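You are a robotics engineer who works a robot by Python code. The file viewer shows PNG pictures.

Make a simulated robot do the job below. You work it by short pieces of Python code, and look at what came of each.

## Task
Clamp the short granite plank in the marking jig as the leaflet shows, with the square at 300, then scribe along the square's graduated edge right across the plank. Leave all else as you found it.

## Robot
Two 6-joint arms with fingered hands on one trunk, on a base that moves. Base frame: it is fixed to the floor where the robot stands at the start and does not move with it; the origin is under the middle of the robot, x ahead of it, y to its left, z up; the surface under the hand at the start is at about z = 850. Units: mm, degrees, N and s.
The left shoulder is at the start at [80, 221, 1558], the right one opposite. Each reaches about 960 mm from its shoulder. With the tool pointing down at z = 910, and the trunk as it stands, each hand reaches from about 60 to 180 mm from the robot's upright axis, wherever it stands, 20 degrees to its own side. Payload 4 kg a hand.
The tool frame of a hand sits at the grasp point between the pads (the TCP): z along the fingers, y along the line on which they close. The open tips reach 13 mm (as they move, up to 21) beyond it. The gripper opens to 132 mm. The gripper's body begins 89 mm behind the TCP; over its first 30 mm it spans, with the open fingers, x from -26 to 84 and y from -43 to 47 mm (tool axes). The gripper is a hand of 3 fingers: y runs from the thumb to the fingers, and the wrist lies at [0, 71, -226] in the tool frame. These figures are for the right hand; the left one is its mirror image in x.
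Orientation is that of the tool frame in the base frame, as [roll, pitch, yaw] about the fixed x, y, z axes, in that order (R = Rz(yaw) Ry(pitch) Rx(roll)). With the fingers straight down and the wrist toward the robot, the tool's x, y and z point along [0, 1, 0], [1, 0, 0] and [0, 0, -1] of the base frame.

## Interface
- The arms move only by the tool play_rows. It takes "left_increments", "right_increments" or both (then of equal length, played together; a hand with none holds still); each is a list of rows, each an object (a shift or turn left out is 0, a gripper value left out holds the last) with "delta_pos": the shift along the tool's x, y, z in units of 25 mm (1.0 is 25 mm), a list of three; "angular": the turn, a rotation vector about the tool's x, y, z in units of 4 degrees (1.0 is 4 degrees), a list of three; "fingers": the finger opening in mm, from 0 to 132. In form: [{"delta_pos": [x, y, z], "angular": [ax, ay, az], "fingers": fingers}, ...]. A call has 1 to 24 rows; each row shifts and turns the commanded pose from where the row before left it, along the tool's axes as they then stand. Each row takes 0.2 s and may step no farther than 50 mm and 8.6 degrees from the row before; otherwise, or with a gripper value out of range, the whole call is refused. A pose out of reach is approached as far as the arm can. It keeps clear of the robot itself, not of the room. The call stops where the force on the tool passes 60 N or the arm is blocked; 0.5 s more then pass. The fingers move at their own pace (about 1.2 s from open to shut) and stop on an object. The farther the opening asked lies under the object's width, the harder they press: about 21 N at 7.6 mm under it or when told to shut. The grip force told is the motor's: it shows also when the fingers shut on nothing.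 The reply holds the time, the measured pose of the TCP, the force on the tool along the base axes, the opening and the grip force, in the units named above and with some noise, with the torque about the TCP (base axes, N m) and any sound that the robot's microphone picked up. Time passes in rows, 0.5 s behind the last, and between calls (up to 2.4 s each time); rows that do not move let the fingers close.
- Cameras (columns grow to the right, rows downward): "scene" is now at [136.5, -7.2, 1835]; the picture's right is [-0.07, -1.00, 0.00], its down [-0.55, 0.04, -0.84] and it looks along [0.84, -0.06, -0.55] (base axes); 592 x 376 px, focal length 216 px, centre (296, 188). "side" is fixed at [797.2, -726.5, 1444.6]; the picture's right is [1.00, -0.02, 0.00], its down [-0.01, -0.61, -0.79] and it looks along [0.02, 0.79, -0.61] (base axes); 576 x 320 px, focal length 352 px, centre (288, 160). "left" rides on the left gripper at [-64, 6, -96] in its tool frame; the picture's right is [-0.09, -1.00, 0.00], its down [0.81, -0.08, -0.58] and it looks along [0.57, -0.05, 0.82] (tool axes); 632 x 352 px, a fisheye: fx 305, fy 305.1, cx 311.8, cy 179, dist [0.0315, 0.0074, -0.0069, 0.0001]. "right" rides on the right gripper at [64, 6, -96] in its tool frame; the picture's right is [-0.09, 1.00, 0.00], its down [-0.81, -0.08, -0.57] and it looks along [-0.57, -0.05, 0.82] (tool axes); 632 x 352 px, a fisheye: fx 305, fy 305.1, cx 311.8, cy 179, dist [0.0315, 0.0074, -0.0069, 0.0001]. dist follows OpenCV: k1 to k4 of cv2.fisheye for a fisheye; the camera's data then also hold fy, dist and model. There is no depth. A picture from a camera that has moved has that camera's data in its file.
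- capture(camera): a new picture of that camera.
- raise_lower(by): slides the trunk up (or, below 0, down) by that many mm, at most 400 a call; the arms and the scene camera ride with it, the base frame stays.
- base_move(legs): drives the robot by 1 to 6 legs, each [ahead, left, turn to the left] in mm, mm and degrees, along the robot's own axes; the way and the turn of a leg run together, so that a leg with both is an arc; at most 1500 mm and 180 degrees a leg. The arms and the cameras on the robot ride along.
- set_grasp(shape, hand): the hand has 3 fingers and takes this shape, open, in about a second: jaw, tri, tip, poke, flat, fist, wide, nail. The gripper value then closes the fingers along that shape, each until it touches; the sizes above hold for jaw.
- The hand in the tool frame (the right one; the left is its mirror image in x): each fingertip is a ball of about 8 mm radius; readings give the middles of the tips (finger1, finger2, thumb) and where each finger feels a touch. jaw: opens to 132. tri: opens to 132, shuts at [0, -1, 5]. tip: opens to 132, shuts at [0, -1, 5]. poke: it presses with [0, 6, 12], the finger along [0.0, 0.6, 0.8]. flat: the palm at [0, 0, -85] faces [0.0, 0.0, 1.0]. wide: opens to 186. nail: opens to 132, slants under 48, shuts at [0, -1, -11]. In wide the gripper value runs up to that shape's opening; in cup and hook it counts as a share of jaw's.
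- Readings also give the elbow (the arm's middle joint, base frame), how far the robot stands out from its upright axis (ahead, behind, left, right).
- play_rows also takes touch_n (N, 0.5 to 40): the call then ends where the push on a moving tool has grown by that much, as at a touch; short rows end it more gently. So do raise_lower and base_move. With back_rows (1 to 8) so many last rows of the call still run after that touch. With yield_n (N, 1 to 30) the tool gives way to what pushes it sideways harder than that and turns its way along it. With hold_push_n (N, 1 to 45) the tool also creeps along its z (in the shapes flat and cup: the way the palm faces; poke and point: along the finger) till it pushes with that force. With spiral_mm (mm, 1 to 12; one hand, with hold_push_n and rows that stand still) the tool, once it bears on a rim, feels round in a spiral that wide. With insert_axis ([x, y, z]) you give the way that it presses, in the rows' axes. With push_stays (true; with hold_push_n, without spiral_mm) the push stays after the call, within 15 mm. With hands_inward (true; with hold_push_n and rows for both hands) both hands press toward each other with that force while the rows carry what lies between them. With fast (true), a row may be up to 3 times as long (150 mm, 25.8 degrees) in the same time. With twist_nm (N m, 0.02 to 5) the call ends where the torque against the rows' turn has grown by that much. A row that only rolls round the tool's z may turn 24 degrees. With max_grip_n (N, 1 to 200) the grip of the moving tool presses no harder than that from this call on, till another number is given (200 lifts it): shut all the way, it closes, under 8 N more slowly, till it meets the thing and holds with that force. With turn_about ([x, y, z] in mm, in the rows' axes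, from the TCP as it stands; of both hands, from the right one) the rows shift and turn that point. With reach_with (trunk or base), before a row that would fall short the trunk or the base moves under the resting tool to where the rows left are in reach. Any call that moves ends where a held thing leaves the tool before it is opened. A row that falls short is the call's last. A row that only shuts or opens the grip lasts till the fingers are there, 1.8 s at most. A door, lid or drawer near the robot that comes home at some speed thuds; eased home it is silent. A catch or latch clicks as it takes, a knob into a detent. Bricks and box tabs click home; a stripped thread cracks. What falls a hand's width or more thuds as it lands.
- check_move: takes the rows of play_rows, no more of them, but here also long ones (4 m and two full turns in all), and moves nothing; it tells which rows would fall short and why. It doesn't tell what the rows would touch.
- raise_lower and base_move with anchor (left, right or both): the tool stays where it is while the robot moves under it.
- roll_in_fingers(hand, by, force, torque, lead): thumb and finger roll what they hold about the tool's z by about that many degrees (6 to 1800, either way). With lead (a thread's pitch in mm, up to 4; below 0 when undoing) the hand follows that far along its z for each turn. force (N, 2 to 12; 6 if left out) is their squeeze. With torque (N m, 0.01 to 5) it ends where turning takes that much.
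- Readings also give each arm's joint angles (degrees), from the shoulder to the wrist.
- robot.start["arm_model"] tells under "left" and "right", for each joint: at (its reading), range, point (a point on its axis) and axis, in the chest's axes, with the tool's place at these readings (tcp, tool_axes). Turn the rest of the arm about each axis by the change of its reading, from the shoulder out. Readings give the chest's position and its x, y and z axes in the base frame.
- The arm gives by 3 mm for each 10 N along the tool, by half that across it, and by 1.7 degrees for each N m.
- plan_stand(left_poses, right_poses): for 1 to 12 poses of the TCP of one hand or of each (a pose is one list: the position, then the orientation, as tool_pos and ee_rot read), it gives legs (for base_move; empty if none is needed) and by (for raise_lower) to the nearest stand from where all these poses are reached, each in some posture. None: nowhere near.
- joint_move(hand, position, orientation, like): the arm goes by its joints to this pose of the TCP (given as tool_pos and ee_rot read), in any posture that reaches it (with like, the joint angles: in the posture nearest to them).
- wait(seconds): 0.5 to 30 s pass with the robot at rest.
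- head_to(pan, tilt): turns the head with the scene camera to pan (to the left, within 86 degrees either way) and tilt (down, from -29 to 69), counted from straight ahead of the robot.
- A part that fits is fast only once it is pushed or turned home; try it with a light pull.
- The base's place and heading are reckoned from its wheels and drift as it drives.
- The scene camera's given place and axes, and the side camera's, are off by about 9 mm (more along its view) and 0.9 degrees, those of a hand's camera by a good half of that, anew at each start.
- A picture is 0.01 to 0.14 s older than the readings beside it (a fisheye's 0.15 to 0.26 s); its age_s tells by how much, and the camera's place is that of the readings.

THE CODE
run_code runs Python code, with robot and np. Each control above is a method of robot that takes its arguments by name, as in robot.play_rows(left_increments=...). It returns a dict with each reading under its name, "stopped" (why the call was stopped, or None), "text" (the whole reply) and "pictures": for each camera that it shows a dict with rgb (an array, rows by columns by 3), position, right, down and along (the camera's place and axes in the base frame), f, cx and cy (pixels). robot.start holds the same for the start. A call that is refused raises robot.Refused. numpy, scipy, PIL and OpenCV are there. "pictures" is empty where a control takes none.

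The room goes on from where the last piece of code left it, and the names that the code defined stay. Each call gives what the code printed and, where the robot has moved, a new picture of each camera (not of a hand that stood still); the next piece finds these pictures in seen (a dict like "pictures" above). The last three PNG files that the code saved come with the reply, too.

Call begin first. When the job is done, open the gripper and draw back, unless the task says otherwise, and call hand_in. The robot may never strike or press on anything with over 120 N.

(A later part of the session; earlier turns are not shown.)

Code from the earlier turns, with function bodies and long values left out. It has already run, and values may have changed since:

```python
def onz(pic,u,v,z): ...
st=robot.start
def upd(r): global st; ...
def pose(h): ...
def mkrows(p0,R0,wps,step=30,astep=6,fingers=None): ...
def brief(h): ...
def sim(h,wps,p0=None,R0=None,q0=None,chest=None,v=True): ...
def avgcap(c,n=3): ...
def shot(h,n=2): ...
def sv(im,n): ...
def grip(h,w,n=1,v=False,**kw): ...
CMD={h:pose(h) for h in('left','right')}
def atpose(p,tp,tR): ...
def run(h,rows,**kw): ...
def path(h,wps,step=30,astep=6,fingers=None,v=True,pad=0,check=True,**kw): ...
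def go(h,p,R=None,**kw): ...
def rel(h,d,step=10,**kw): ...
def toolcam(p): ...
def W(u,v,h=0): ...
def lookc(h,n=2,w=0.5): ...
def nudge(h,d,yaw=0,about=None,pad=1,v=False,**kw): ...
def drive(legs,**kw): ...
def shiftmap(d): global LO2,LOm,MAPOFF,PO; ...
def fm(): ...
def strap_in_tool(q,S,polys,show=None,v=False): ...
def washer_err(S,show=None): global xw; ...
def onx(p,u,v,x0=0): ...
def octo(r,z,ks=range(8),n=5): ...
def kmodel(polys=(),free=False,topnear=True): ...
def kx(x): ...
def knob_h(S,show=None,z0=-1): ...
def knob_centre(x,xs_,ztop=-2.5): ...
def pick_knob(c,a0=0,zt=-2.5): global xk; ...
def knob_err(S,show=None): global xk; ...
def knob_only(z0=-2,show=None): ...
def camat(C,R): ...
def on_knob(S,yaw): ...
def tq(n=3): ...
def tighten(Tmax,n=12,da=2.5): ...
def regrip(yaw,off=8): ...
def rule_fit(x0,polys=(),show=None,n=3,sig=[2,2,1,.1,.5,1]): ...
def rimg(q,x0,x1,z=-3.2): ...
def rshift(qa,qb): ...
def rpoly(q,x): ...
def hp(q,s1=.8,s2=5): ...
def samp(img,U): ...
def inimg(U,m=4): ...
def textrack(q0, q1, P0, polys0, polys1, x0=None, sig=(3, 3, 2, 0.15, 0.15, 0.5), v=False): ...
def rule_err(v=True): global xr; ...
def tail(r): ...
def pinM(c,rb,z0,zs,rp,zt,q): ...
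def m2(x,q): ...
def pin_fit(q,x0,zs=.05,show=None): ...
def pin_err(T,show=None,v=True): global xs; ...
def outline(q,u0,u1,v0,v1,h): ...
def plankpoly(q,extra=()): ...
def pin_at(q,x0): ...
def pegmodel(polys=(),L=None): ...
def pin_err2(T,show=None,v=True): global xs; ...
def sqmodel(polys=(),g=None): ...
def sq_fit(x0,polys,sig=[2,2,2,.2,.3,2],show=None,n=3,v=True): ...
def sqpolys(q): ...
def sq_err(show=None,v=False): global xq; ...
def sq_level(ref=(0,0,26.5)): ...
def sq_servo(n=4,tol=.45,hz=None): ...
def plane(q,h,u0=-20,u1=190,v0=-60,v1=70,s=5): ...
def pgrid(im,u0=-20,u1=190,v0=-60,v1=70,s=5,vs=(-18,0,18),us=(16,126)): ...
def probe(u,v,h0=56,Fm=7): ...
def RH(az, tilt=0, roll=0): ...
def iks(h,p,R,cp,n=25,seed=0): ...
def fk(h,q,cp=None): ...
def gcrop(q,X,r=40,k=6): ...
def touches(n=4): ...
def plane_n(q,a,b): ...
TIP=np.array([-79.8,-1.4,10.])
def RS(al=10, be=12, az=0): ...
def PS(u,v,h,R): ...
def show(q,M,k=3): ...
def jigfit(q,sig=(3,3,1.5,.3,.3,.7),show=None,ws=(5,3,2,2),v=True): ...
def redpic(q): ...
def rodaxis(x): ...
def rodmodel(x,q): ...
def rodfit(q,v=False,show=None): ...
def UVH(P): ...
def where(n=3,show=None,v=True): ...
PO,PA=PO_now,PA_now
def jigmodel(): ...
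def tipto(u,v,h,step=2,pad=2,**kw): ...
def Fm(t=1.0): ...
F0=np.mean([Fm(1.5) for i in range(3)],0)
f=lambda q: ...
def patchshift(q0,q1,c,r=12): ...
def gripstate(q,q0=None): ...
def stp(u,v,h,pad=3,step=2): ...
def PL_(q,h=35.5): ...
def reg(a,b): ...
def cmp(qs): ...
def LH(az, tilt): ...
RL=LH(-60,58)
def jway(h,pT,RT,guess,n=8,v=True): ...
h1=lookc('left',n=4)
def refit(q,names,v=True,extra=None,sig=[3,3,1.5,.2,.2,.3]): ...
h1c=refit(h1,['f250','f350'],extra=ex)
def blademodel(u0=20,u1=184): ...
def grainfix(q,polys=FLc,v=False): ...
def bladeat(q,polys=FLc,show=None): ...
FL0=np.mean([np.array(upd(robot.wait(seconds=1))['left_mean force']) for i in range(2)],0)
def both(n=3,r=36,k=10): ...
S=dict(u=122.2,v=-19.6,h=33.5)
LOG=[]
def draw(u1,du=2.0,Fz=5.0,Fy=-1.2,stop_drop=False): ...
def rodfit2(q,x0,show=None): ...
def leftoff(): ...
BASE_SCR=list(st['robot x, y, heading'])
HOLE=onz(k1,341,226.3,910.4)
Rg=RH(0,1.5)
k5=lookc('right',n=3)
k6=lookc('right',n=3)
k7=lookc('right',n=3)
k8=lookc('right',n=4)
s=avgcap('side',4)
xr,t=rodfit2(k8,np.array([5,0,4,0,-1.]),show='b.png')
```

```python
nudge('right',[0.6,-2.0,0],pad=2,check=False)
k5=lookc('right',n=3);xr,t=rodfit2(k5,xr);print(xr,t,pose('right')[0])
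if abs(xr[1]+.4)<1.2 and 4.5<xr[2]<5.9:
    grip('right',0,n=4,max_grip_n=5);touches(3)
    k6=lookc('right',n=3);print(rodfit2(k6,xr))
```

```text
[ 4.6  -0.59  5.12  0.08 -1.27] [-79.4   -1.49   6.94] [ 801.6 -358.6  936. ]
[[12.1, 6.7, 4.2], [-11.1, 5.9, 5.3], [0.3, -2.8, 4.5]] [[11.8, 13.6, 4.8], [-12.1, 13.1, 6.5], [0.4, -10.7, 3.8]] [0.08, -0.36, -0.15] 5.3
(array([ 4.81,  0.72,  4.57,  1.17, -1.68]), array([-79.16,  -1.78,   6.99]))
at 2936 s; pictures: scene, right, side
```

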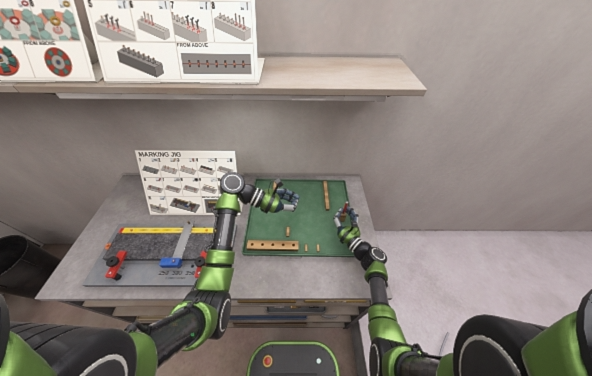

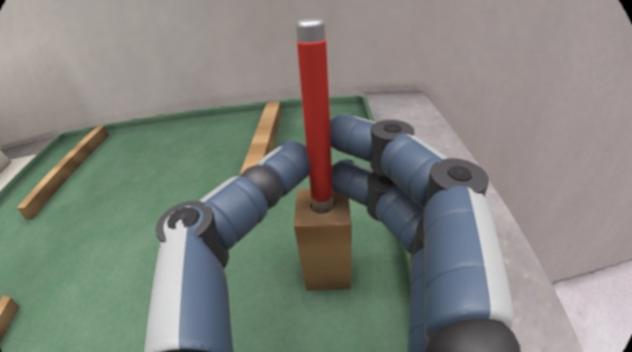

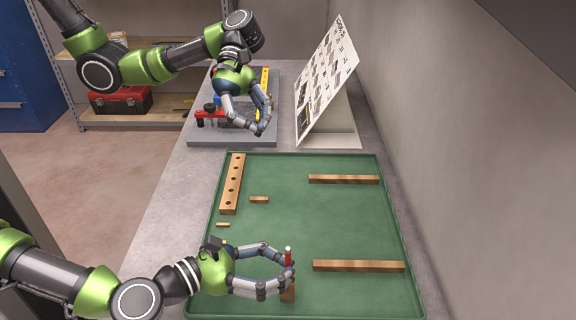

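```python
for g in(9,13,17,200):
    grip('right',0,n=3,max_grip_n=g);k=lookc('right',n=2);xr,t=rodfit2(k,xr);print(g,st['right_grip_force'],xr,t);touches(2)
    if xr[2]<3.6:break
```

```text
9 9.1 [ 4.73  0.55  4.5   1.08 -1.8 ] [-79.23  -1.82   7.09]
[[12.0, 7.2, 4.2], [-11.2, 5.8, 4.0], [-0.1, -3.2, 4.1]] [[11.8, 13.6, 4.8], [-12.1, 13.1, 6.5], [0.4, -10.7, 3.8]] [0.02, -0.24, 0.04] 4.7
13 12.7 [ 4.66  0.35  4.34  0.93 -1.85] [-79.3   -1.81   7.01]
[[12.4, 7.0, 2.2], [-11.2, 6.4, 3.6], [-0.0, -3.0, 4.6]] [[11.8, 12.2, 4.9], [-12.4, 10.9, 5.5], [0.4, -10.7, 3.8]] [0.41, -0.42, 0.28] 4.7
17 17.0 [ 4.64  0.43  4.15  0.97 -1.9 ] [-79.32  -1.79   6.89]
[[11.8, 7.2, 2.8], [-11.1, 6.6, 3.8], [-0.2, -2.7, 4.4]] [[11.8, 12.2, 4.9], [-12.4, 10.9, 5.5], [-0.1, -8.9, 3.5]] [0.49, 0.49, 0.17] 4.3
200 20.7 [ 4.62  0.72  3.22  1.22 -2.34] [-79.31  -1.85   6.61]
[[12.4, 7.5, 2.6], [-11.0, 5.6, 2.5], [-0.2, -2.6, 3.4]] [[12.2, 12.7, 4.5], [-12.4, 10.9, 5.5], [-0.1, -8.9, 3.5]] [0.09, -0.13, 0.23] 4.6
at 2945 s; pictures: scene, side
```

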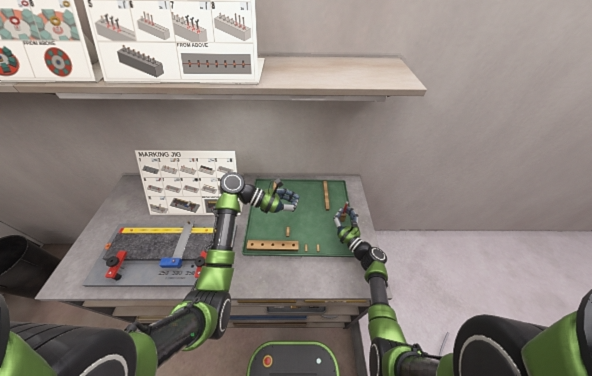

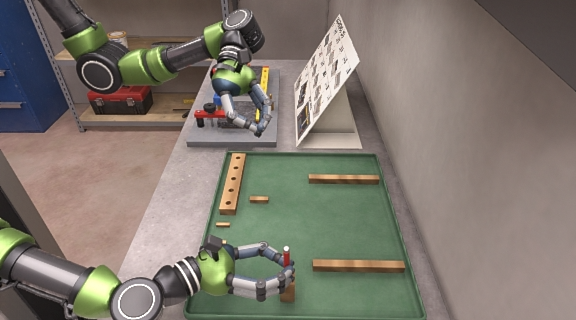

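```python
grip('right',22,n=3)
for i in range(6):
    k5=lookc('right',n=3);xr,t=rodfit2(k5,xr);print(xr,t,pose('right')[0])
    # the rod may lean in its bore: judge by the bore itself
    if 5.4<xr[2]-(-1.5-xr[4])*-0.0<6.2 and abs(xr[1]+.2)<1.2:break
    nudge('right',[np.clip((xr[2]-5.8)*.6,-1,1),np.clip(-(xr[1]+.2)*.5,-1,1),0],pad=2,check=False)
sv(gcrop(k5,pose('right')[0]+[4,0,-15],r=55,k=8),'a.png')
```

```text
[ 4.8  -0.49  3.86  0.05 -1.84] [-79.17  -1.34   6.52] [ 801.6 -358.6  936. ]
[ 4.76 -0.67  4.9   0.05 -1.87] [-79.21  -1.53   7.6 ] [ 799.3 -358.9  936.1]
[ 4.67  0.22  5.95  0.03 -1.85] [-79.31  -0.62   8.62] [ 798.6 -357.2  935.7]
at 2950 s; pictures: scene, right, side, a.png
```

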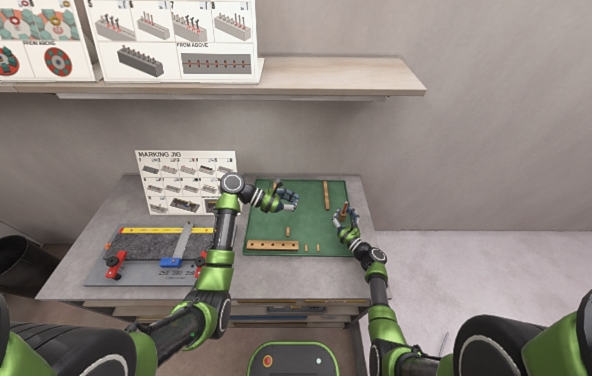

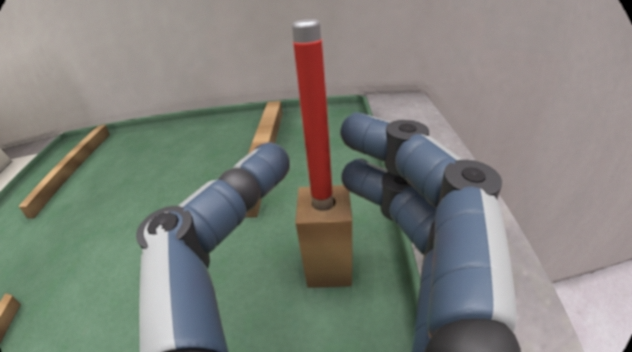

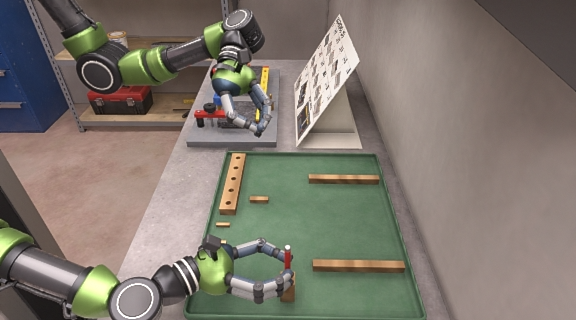

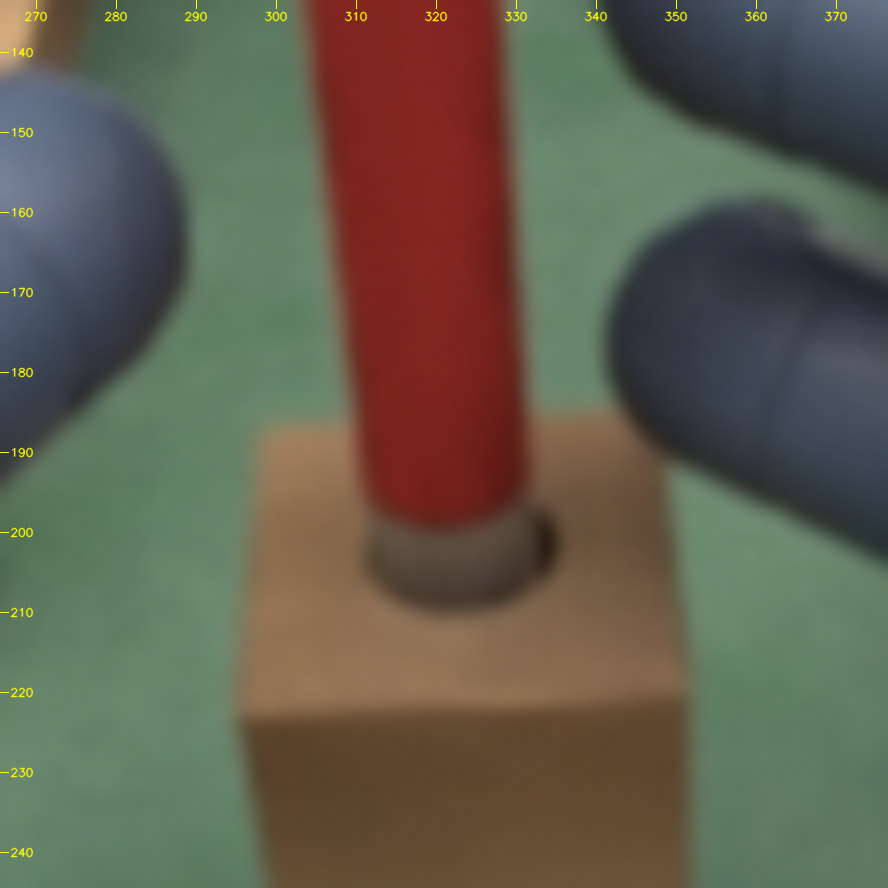

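```python
for g in(5,10,15,200):
    grip('right',0,n=3,max_grip_n=g);k=lookc('right',n=2);xr,t=rodfit2(k,xr);print(g,st['right_grip_force'],xr,t);touches(2)
    if not 4.0<xr[2]<7.2:break
upd(robot.wait(seconds=3));k=lookc('right',n=3);print(rodfit2(k,xr))
```

```text
5 5.2 [ 4.77 -1.14  6.07 -1.42 -2.44] [-79.14   0.15   9.6 ]
[[10.8, 5.2, 5.0], [-12.1, 5.2, 6.3], [0.0, -5.2, 4.1]] [[11.8, 11.0, 5.4], [-13.0, 11.1, 5.7], [0.5, -12.4, 3.8]] [0.3, -1.05, -0.1] 5.6
10 10.4 [ 4.67 -1.33  5.98 -1.77 -2.64] [-79.22   0.47   9.8 ]
[[11.0, 4.8, 5.4], [-11.8, 5.1, 6.0], [0.2, -5.1, 4.0]] [[11.8, 10.1, 4.2], [-13.0, 11.1, 5.7], [-0.3, -11.4, 3.8]] [-0.34, -0.83, 0.54] 5.9
15 14.6 [ 4.67 -1.27  5.82 -1.58 -2.67] [-79.22   0.26   9.69]
[[11.2, 4.9, 4.4], [-11.8, 5.2, 6.0], [-0.8, -5.4, 3.6]] [[11.8, 10.1, 4.2], [-13.0, 11.1, 5.7], [-0.3, -11.4, 3.8]] [0.32, -1.06, 0.03] 5.2
200 20.3 [ 4.71 -1.11  5.53 -1.48 -3.12] [-79.15   0.27  10.05]
[[10.5, 4.8, 4.2], [-11.4, 4.9, 4.8], [-0.1, -5.2, 4.3]] [[11.4, 9.7, 4.0], [-12.2, 10.9, 6.2], [0.3, -10.6, 3.2]] [-0.03, -0.75, -0.13] 5.9
(array([ 4.76, -1.15,  5.4 , -1.38, -3.23]), array([-79.1 ,   0.08,  10.09]))
at 2963 s; pictures: scene, right, side
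```

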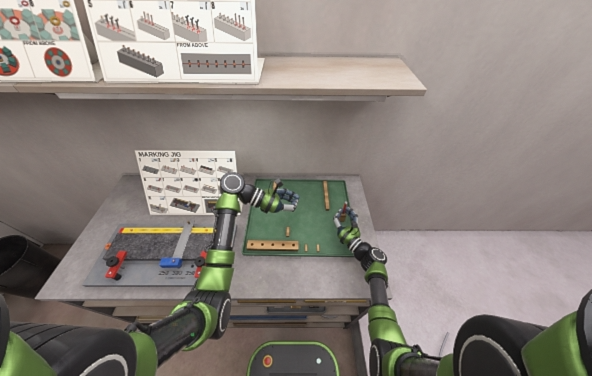

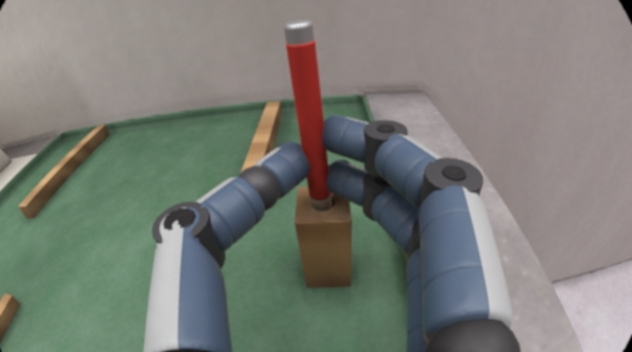

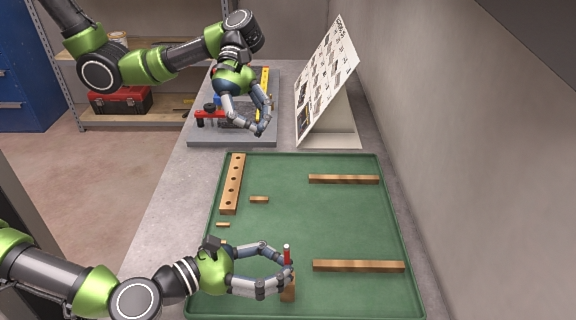

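```python
nudge('right',[0,-0.8,0],pad=2,check=False)
for i in range(5):
    nudge('right',[0,0,-0.6],pad=3,check=False);F=np.array(st['right_mean force'])-F0;print(F)
    if F[2]>3.2:break
upd(robot.wait(seconds=2));k=lookc('right',n=3);xr,t=rodfit2(k,xr);print(xr,t);touches(2);gripstate(k)
nudge('right',[0,0,4],pad=3,check=False)
upd(robot.wait(seconds=2));k=lookc('right',n=3);xr,t=rodfit2(k,xr);print(xr,t);touches(2);gripstate(k)
```

```text
[ 0.29 -0.47  0.04]
[-0.22 -0.61  2.13]
[ 0.4  -0.25  5.07]
[ 5.03 -1.28  5.44 -0.56 -2.42] [-78.9   -1.25   8.94]
[[10.8, 5.0, 4.4], [-12.1, 4.6, 5.4], [0.0, -4.4, 4.0]] [[11.4, 9.7, 4.0], [-12.0, 9.9, 5.5], [0.3, -10.6, 3.2]] [0.22, -0.24, 4.37] 6.0
{'f1': (0.5, 0.25), 'f2': (-0.25, -1.5), 'th': (-0.75, 0.5), 'cap': (-1.25, -3.5), 'ring': (0.0, -1.5)}
[ 4.69 -1.32  5.41 -0.64 -2.77] [-79.22  -1.17   9.43]
[[11.0, 4.8, 3.5], [-12.2, 5.2, 5.5], [0.2, -4.8, 4.3]] [[11.4, 9.7, 4.0], [-12.0, 9.9, 5.5], [0.3, -10.6, 3.2]] [-0.18, -0.4, -0.27] 6.0
{'f1': (0.5, 0.0), 'f2': (-0.5, -1.0), 'th': (0.5, 1.25), 'cap': (-2.25, -2.0), 'ring': (0.25, -0.75)}
at 2974 s; pictures: scene, side
```

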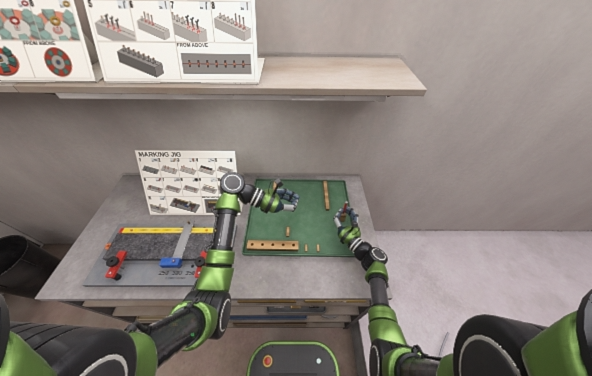

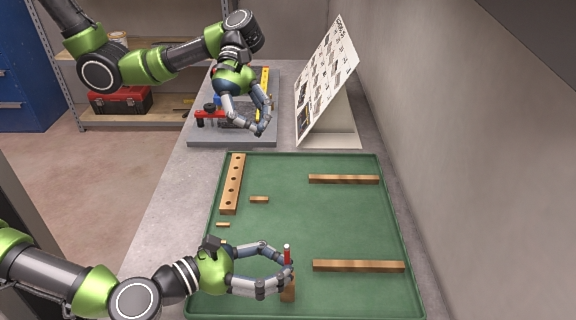

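```python
GRASP2=(CMD['right'][0]-[0,0,3],CMD['right'][1].copy())
rel('right',[0,0,62],step=3,touch_n=4,pad=1)
if not st['stopped']:
    go('right',[715,-340,1080],RH(0,6),step=12,astep=3,pad=1)
    k=lookc('right',n=4);xr,t=rodfit2(k,xr);print(xr,t);gripstate(k);KREF=k
    BASE_HOLD=list(st['robot x, y, heading']);print(BASE_HOLD,BASE_SCR)
    drive([[-110,0,0],[0,565,0]])
    touches(1);print(pose('right')[0],pose('left')[0])
```

```text
right: t=2979.0 pos=[798.4, -358.0, 1001.0] rot=[172.7, -88.6, 7.4] F=[0.1, 0.5, -0.1] T=[0.01, 0.07, -0.03] w=6.0 gf=21.1 q=[12.0, -4.7, 0.0, 87.5, 94.1, -53.2, -7.5] stop=None
right: t=2981.6 pos=[713.4, -341.1, 1081.9] rot=[179.5, -84.3, 0.4] F=[0.3, -0.7, -0.6] T=[0.03, 0.04, 0.01] w=5.9 gf=20.6 q=[12.3, -19.3, 0.0, 116.7, 79.3, -54.6, 15.8] stop=None
[ 4.7  -1.57  5.52 -0.59 -2.62] [-79.22  -1.49   9.32]
{'f1': (-0.5, 0.25), 'f2': (-1.0, -1.0), 'th': (1.0, 1.25), 'cap': (-2.5, -2.25), 'ring': (-0.75, -0.75)}
[164.6, -132.6, -1.1] [61.2, 448.3, -1.0]
base [62.4, 455.3, -1.1] None
[[11.5, 4.3, 3.8], [-11.9, 4.5, 5.0], [0.5, -5.2, 4.6]] [[11.4, 9.7, 4.0], [-12.0, 9.9, 5.5], [-0.6, -11.5, 2.7]] [-0.07, -0.07, -0.55] 6.1
[ 613.3  244.  1081.6] [ 648.9  439.1 1081.8]
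at 2988 s; pictures: scene, right, left, side
```

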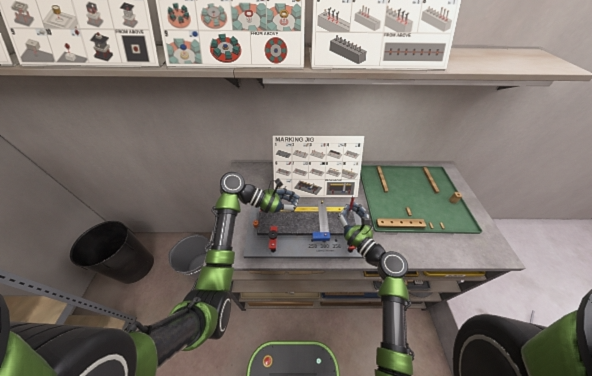

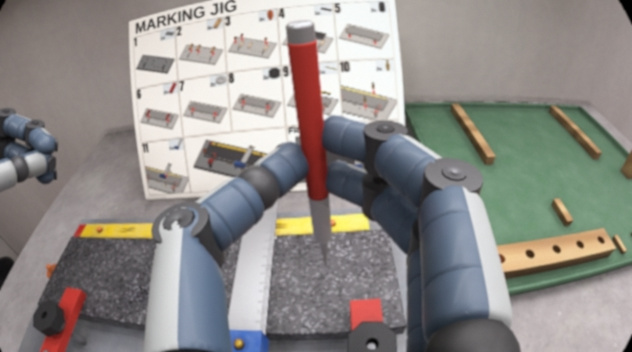

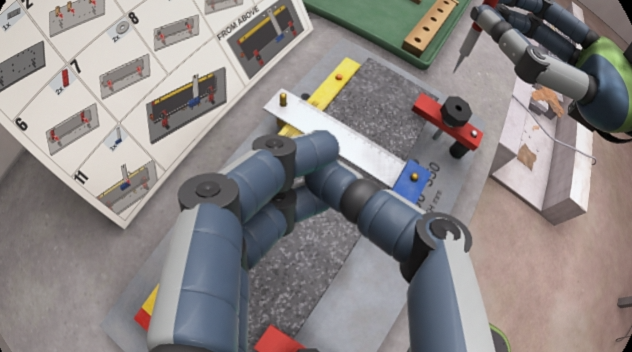

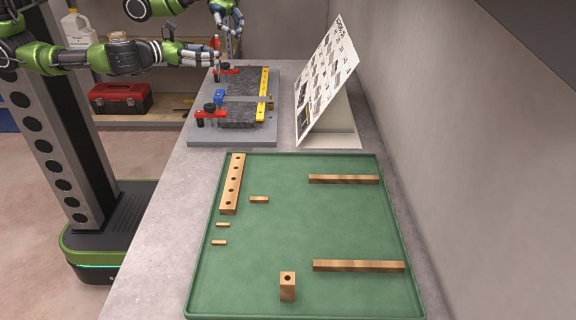

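```python
ql=lookc('left',n=3)
ql_=atpose(ql,ql['tp']+[2.1,3.0,-1.5],ql['tR'])
print(UVH(onz(ql_,283.5,102.5,PO[2]+38.5)),UVH(onz(ql_,414,175.5,PO[2]+55.5)))
def shiftall(d):
    global h1,h1c
    d=np.array([d[0],d[1],0.]);shiftmap(d[:2]);h1=atpose(h1,h1['tp']+d,h1['tR']);h1c=atpose(h1c,h1c['tp']+d,h1c['tR'])
d=(onz(ql_,283.5,102.5,PO[2]+38.5)-W(168.4,.5,38.5));print(d);shiftall(d)
go('right',PS(60,-130,140,RS(10,12)),RS(10,12),step=12,astep=3,v=False)
path('left',[(W(70,10,120),RL),(W(70,5,72),RL)],step=12,pad=1)
ql=lookc('left',n=3);qc,x=bladeat(ql,show='b.png')
```

```text
[168.12  -4.97  38.5 ] [ 0.42 -2.75 55.5 ]
[-0.37 -5.46  0.  ]
left: t=2994.4 pos=[664.6, 322.0, 942.6] rot=[179.7, 57.8, 119.9] F=[-0.5, 0.5, 0.6] T=[-0.03, -0.04, 0.0] w=0.2 gf=20.0 q=[-16.5, 20.1, 0.0, 65.8, 66.1, -85.6, 19.3] stop=None
blade near 0.80 far 0.39 cc 0.98 dpose [ 0.47  0.03 -2.05]
at 2995 s; pictures: scene, right, left, side, b.png
```

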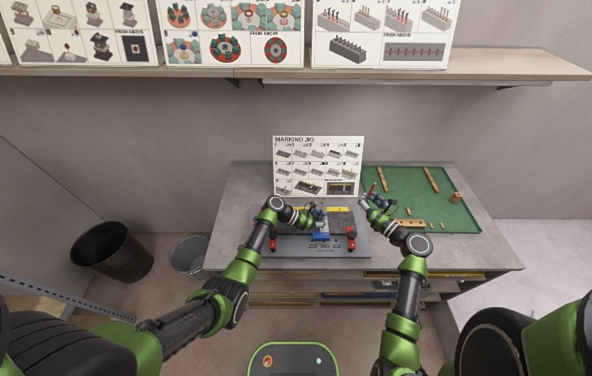

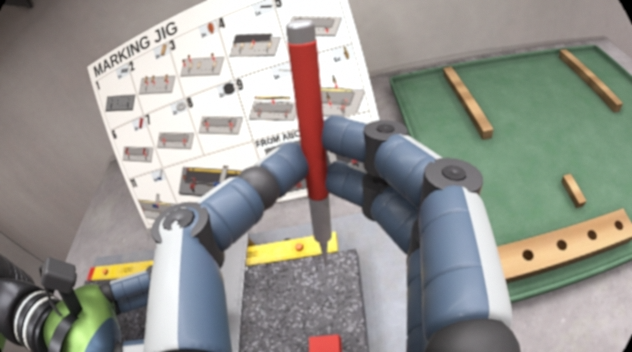

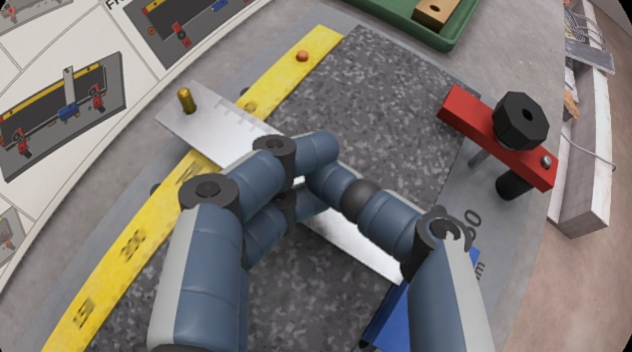

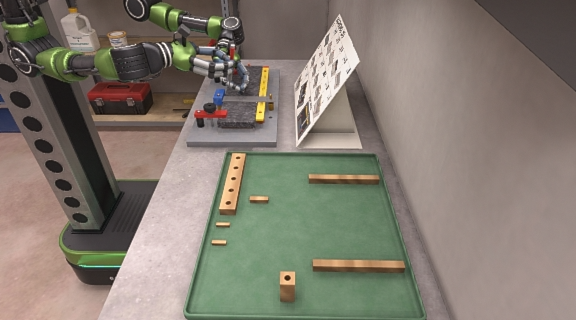

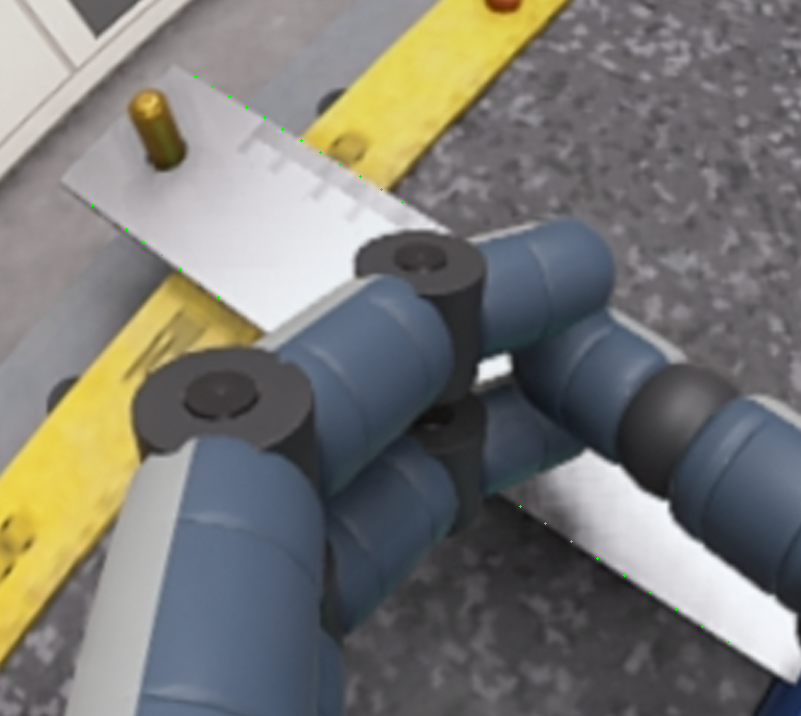

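```python
shiftall([1.6,3.2])
go('left',W(70,3,63),RL,step=3,pad=2,v=False)
def lefton(Ft=18,Fy=0.8):
    for i in range(26):
        F=np.array(st['left_mean force'])-FL0
        if F[2]>Ft-1:break
        p,R=CMD['left'];d=np.array([np.clip(F[0]*.2,-.3,.3),np.clip((F[1]-Fy)*.3,-.6,.3),-1.0]) if F[2]>1.5 else np.array([0,0,-1.])
        run('left',mkrows(p,R,[(p+d,R)],8)+[{}]*3)
    print(np.array(st['left_mean force'])-FL0,UVH(pose('left')[0]))
upd(robot.wait(seconds=.5));lefton()
ql=lookc('left',n=3);qc,x=bladeat(ql)
pl,Rl=qc['tp'],qc['tR']
Lp=[(pl+Rl@np.array(c,float),r) for c,r in(((-73,12,-105),24),((-12,2,4),9),((-12,22,-12),13),((-12,42,-45),15),((0,-24,-17),11),((0,-42,-48),14),((0,0,-115),46))]
Rr=RS(27,11);best=[]
for u in range(10,130,5):
    p=PS(u,-20,34,Rr)
    for c,r in(((0,-9,4),9),((0,-24,-17),11),((0,-42,-48),14),((0,-34,-72),12),((0,0,-115),46),((-50,0,8),5),((-40,0,8),5),((-25,0,7),5),((70,3,-108),24)):
        X=p+Rr@np.array(c,float)
        best+= [(round(np.linalg.norm(X-Y)-r-r2,1),u,c,i) for i,(Y,r2) in enumerate(Lp)]
best.sort();print(best[:3],[b for b in best if b[3]!=1][:3]);print(Rr@[1,0,-.052],UVH(PS(126,-20,34,Rr)+Rr@[57,0,3]))
print(sim('right',[(PS(120,-80,80,Rr),Rr),(PS(124,-20,34,Rr),Rr),(PS(12,-20,34,Rr),Rr)]))
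```

```text
[ 0.37  1.07 17.64] [73.17  1.58 58.1 ]
blade near 0.63 far 0.42 cc 0.97 dpose [3.44 4.72 2.43]
[(np.float64(12.0), 70, (-50, 0, 8), 1), (np.float64(12.2), 65, (-50, 0, 8), 1), (np.float64(12.7), 75, (-50, 0, 8), 1)] [(np.float64(17.2), 35, (-50, 0, 8), 4), (np.float64(17.4), 30, (-50, 0, 8), 4), (np.float64(17.7), 40, (-50, 0, 8), 4)]
[ 0.45 -0.18  0.88] [188.34 -44.65 153.46]
[ 745.05  223.74 1023.78] err 0.0 [ 12.26   5.98   0.    94.63  67.51 -63.66  48.72]
[750.11 283.66 977.78] err 0.0 [  4.02   5.2    0.    87.91  68.93 -53.29  44.14]
[638.13 285.63 977.78] err 0.0 [  5.48 -11.89   0.   105.85  68.83 -54.95  44.47]
(np.float64(0.02629265339854051), array([  5.48, -11.89,   0.  , 105.85,  68.83, -54.95,  44.47]))
at 3009 s; pictures: scene, left, side
```

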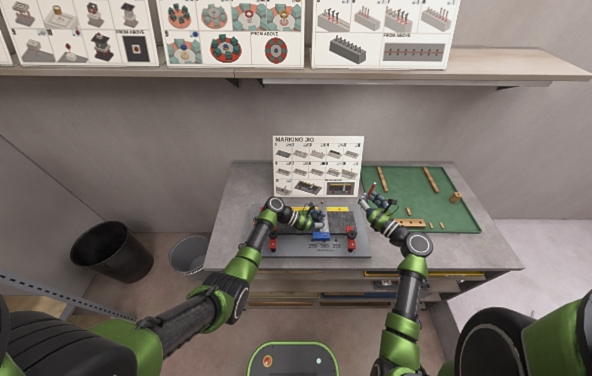

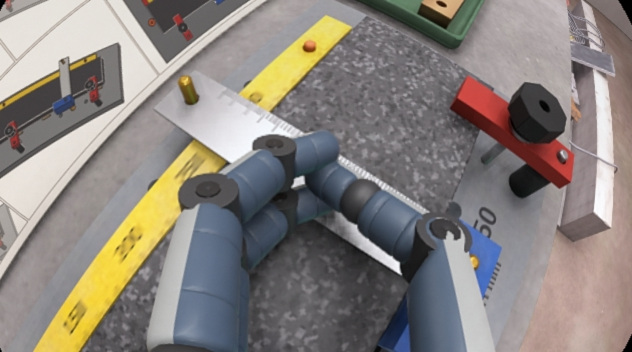

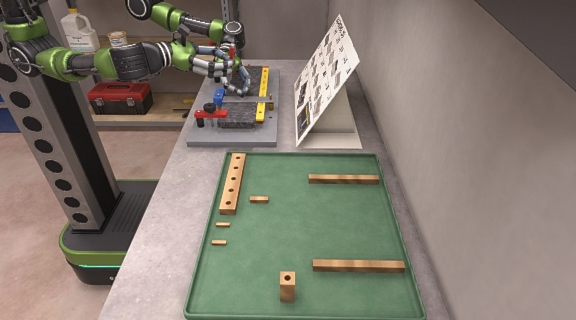

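```python
R_=RS(27,11)
path('right',[(PS(118,-80,75,R_),R_)],step=10,astep=2,v=False)
tipto(123,-26,46,step=4,touch_n=3);print(st['stopped'])
tipto(119,-22,41,step=1.5,pad=3)
F0=np.mean([Fm(1.5) for i in range(2)],0);print(F0)
def both(n=3,r=36,k=10):
    q=lookc('right',n=n);ql=lookc('left',n=n);qc,x=bladeat(ql)
    P=pose('right')[0]+pose('right')[1]@TIP
    sv(np.hstack([gcrop(toolcam(q),TIP,r=r,k=k),gcrop(qc,P,r=r,k=k)]),'a.png');gripstate(q,KREF);print(*rodfit2(q,xr),np.array(st['right_mean force'])-F0,np.array(st['left_mean force'])-FL0)
    return q,qc
g20,h20=both()
```

```text
None
[-0.22 -0.07 -0.52]
blade near 0.63 far 0.07 cc 0.96 dpose [3.34 4.53 2.38]
{'f1': (1.5, 0.0), 'f2': (1.0, 0.5), 'th': (0.0, 3.0), 'cap': (-3.0, 0.75), 'ring': (0.5, 0.5)}
[ 3.55 -1.52  7.62 -0.55 -0.21] [-80.46  -1.5    7.88] [-0.05  0.3   0.07] [-0.13  0.1  17.89]
at 3023 s; pictures: scene, right, side, a.png
```

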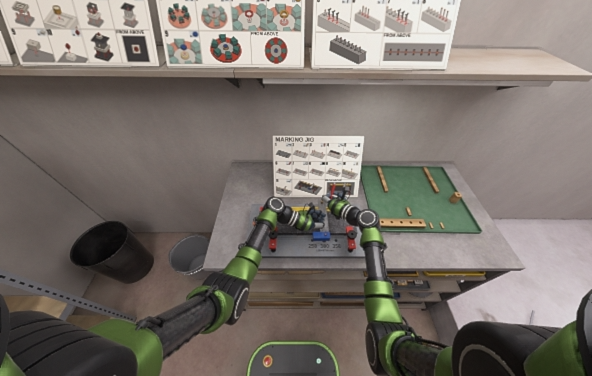

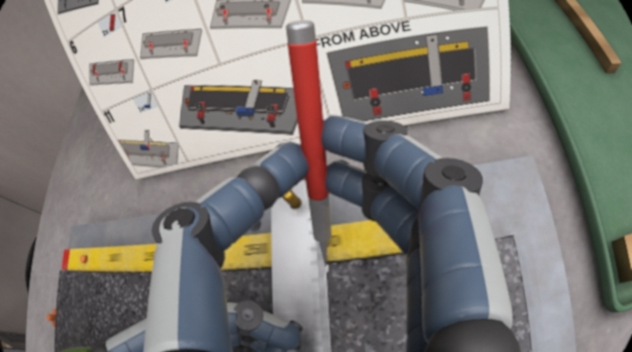

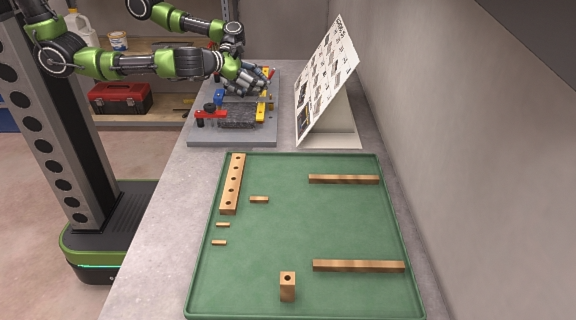

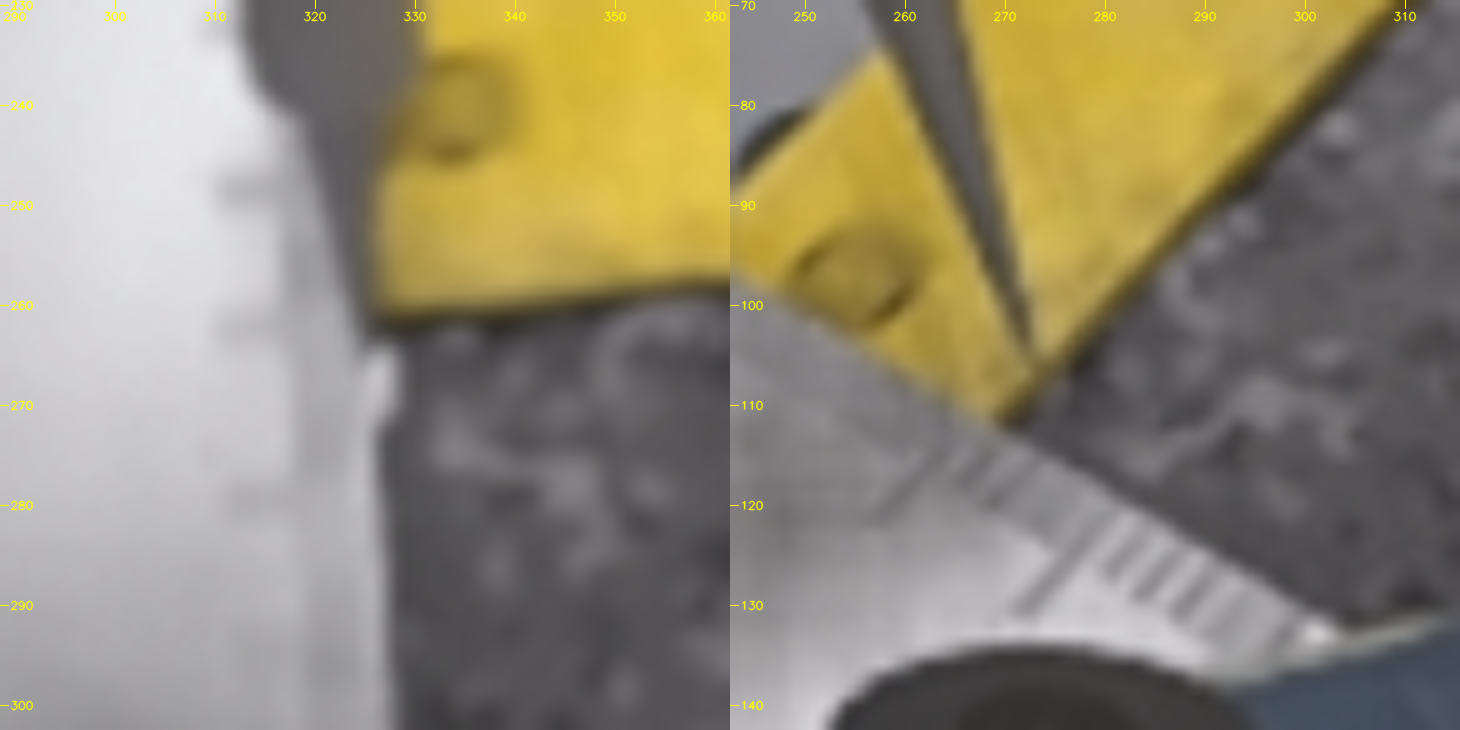

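```python
h=41.
for i in range(20):
    h-=1.0 if h>36 else 0.6;F=stp(119,-22,h,pad=3)
    if F[2]>0.9:break
S.update(u=119.,v=-22.,h=h)
g21,h21=both()
```

```text
(119, -22, 40.0) [120.19 -21.98  39.82] [ 0.49 -0.27 -0.36] 
(119, -22, 39.0) [121.57 -21.06  39.42] [-0.03 -0.   -0.35] 
(119, -22, 38.0) [120.55 -20.08  38.02] [ 0.09  0.11 -0.18] 
(119, -22, 37.0) [120.38 -21.68  37.02] [-0.13 -0.28  0.18] 
(119, -22, 36.0) [120.09 -20.43  34.82] [0.1  0.42 0.07] 
(119, -22, 35.4) [120.46 -20.58  34.42] [0.31 0.14 0.17] 
(119, -22, 34.8) [120.46 -20.58  34.52] [0.28 0.18 0.18] 
(119, -22, 34.2) [120.48 -20.32  34.02] [0.27 0.32 0.11] 
(119, -22, 33.6) [120.46 -20.38  34.02] [ 0.62 -0.2   0.21] 
(119, -22, 33.0) [121.39 -22.06  33.12] [ 0.41  0.31 -0.05] 
(119, -22, 32.4) [120.3  -21.43  31.52] [0.2  0.07 1.41] 
blade near 0.63 far 0.08 cc 0.96 dpose [3.32 4.51 2.42]
{'f1': (1.5, 0.0), 'f2': (0.75, 0.5), 'th': (0.0, 3.25), 'cap': (-1.75, -0.75), 'ring': (0.25, 0.75)}
[ 3.75 -1.47  7.57 -0.03  1.07] [-80.25  -2.21   5.95] [ 0.85 -0.26  1.62] [ 0.18 -0.01 17.9 ]
at 3034 s; pictures: scene, right, side, a.png
```

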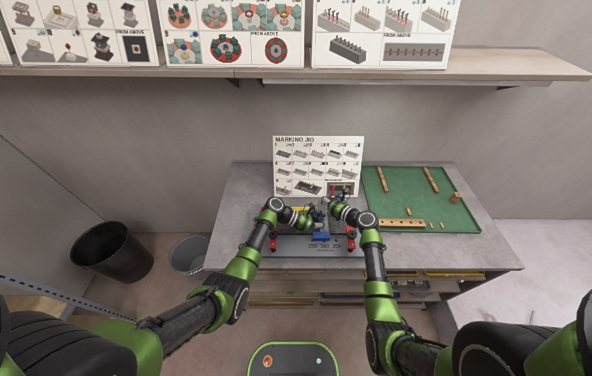

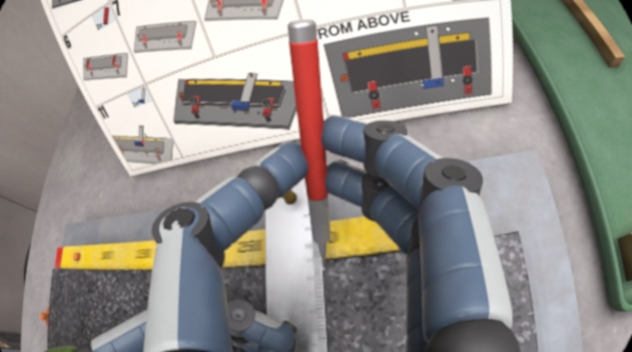

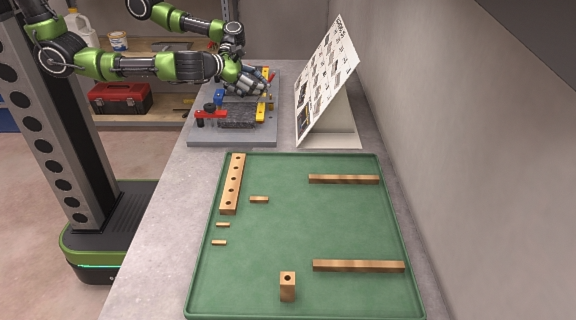

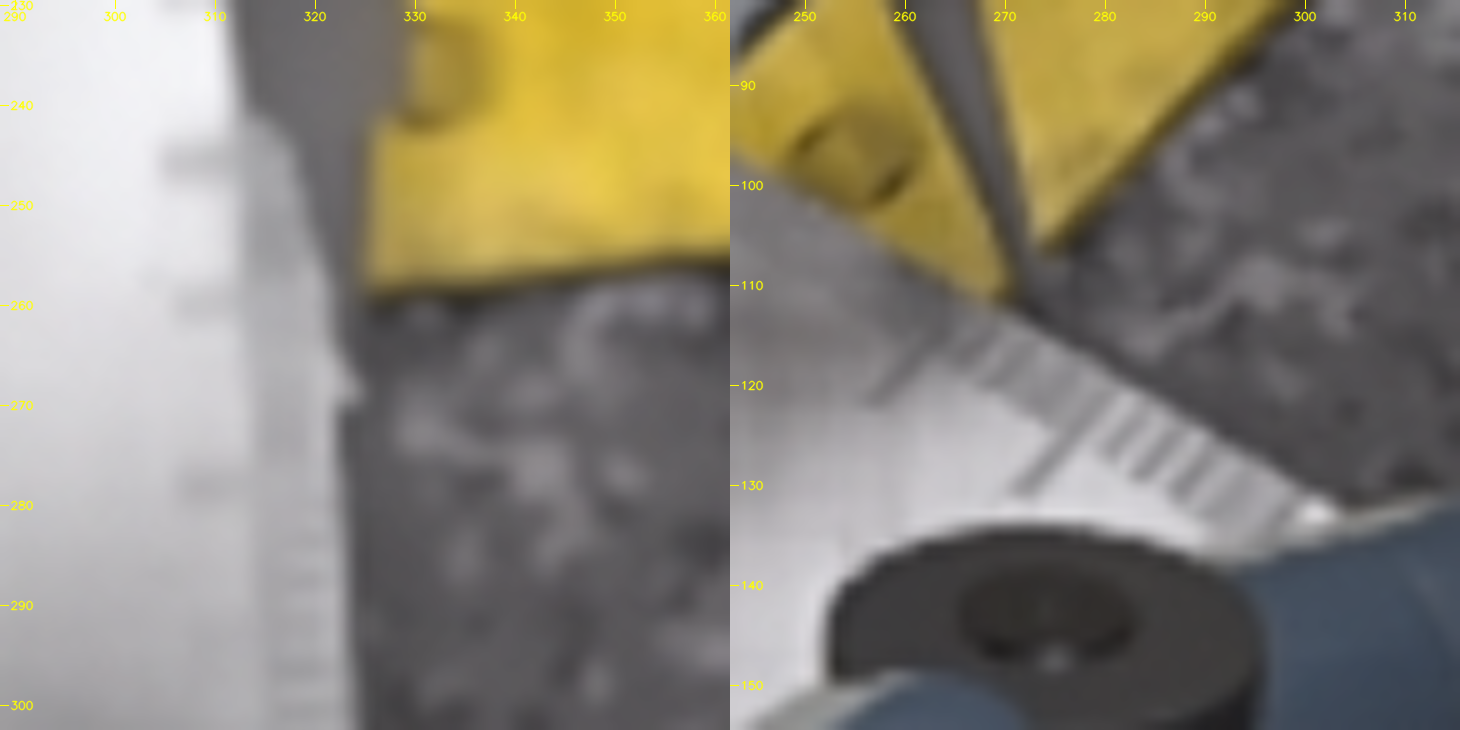

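```python
def draw2(u1,du=2.0,Fz=3.2,Fy=-0.75,stop_drop=False,lo=-3.2,hi=6.5):
    global xr
    while abs(S['u']-u1)>1e-6:
        S['u']+=np.clip(u1-S['u'],-du,du)
        tipto(S['u'],S['v'],S['h'],pad=3,step=1.01)
        F=np.array(st['right_mean force'])-F0
        q=shot('right',1);q=atpose(q,q['tp'],q['tR']);xr,t=rodfit2(q,xr)
        LOG.append((S['u'],S['v'],S['h'],*F,xr[4]))
        print('%.1f %.2f %.2f'%(S['u'],S['v'],S['h']),F,'rod',xr[2:],'L %.1f'%st['left_mean force'][2],st['stopped'] or '')
        if st['stopped'] or abs(F[0])>4 or F[2]>8 or abs(F[1])>3 or not lo<xr[4]<hi:print('HALT');return False
        if stop_drop:
            if F[2]<0.7:print('off the edge');return True
        else:
            S['h']+=np.clip((F[2]-Fz)*.2,-.45,.5);S['v']+=np.clip((F[1]-Fy)*.2,-.3,.25)
    return True
S['h']-=0.6;S['v']+=0.5;stp(S['u'],S['v'],S['h'],pad=4)
draw2(100)
g22,h22=both()
```

```text
(119.0, -21.5, 31.8) [120.17 -19.73  30.82] [ 1.49 -0.04  2.75] 
117.0 -21.50 31.80 [ 1.15 -0.12  2.17] rod [7.75 0.54 2.42] L 17.8 
115.0 -21.37 31.59 [0.72 0.08 1.94] rod [7.93 0.06 2.58] L 17.4 
113.0 -21.21 31.34 [ 1.82 -0.2   3.31] rod [8.07 0.56 3.13] L 18.0 
111.0 -21.10 31.36 [ 2.22 -0.68  3.52] rod [8.09 0.28 2.86] L 18.0 
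109.0 -21.08 31.42 [ 2.   -0.5   3.85] rod [8.08 0.42 2.91] L 17.9 
107.0 -21.03 31.55 [ 2.04 -0.82  4.29] rod [8.06 0.57 2.97] L 17.9 
105.0 -21.05 31.77 [ 1.37 -0.21  2.58] rod [8.01 0.49 2.44] L 17.6 
103.0 -20.94 31.65 [ 0.95 -0.36  3.1 ] rod [7.94 0.02 2.23] L 18.0 
101.0 -20.86 31.63 [ 1.49 -0.23  3.16] rod [7.94 0.71 2.74] L 17.9 
100.0 -20.76 31.62 [ 1.61 -0.    3.12] rod [7.83 0.43 2.4 ] L 17.8 
blade near 0.55 far 0.40 cc 0.89 dpose [3.38 4.5  2.21]
{'f1': (2.5, -0.25), 'f2': (1.25, 0.0), 'th': (0.25, 3.25), 'cap': (0.5, -2.0), 'ring': (0.5, 1.0)}
[ 3.79 -1.08  7.78  0.37  2.39] [-80.15  -2.42   4.23] [ 0.97 -0.75  2.96] [ 0.21  0.55 18.1 ]
at 3047 s; pictures: scene, right, side, a.png
```

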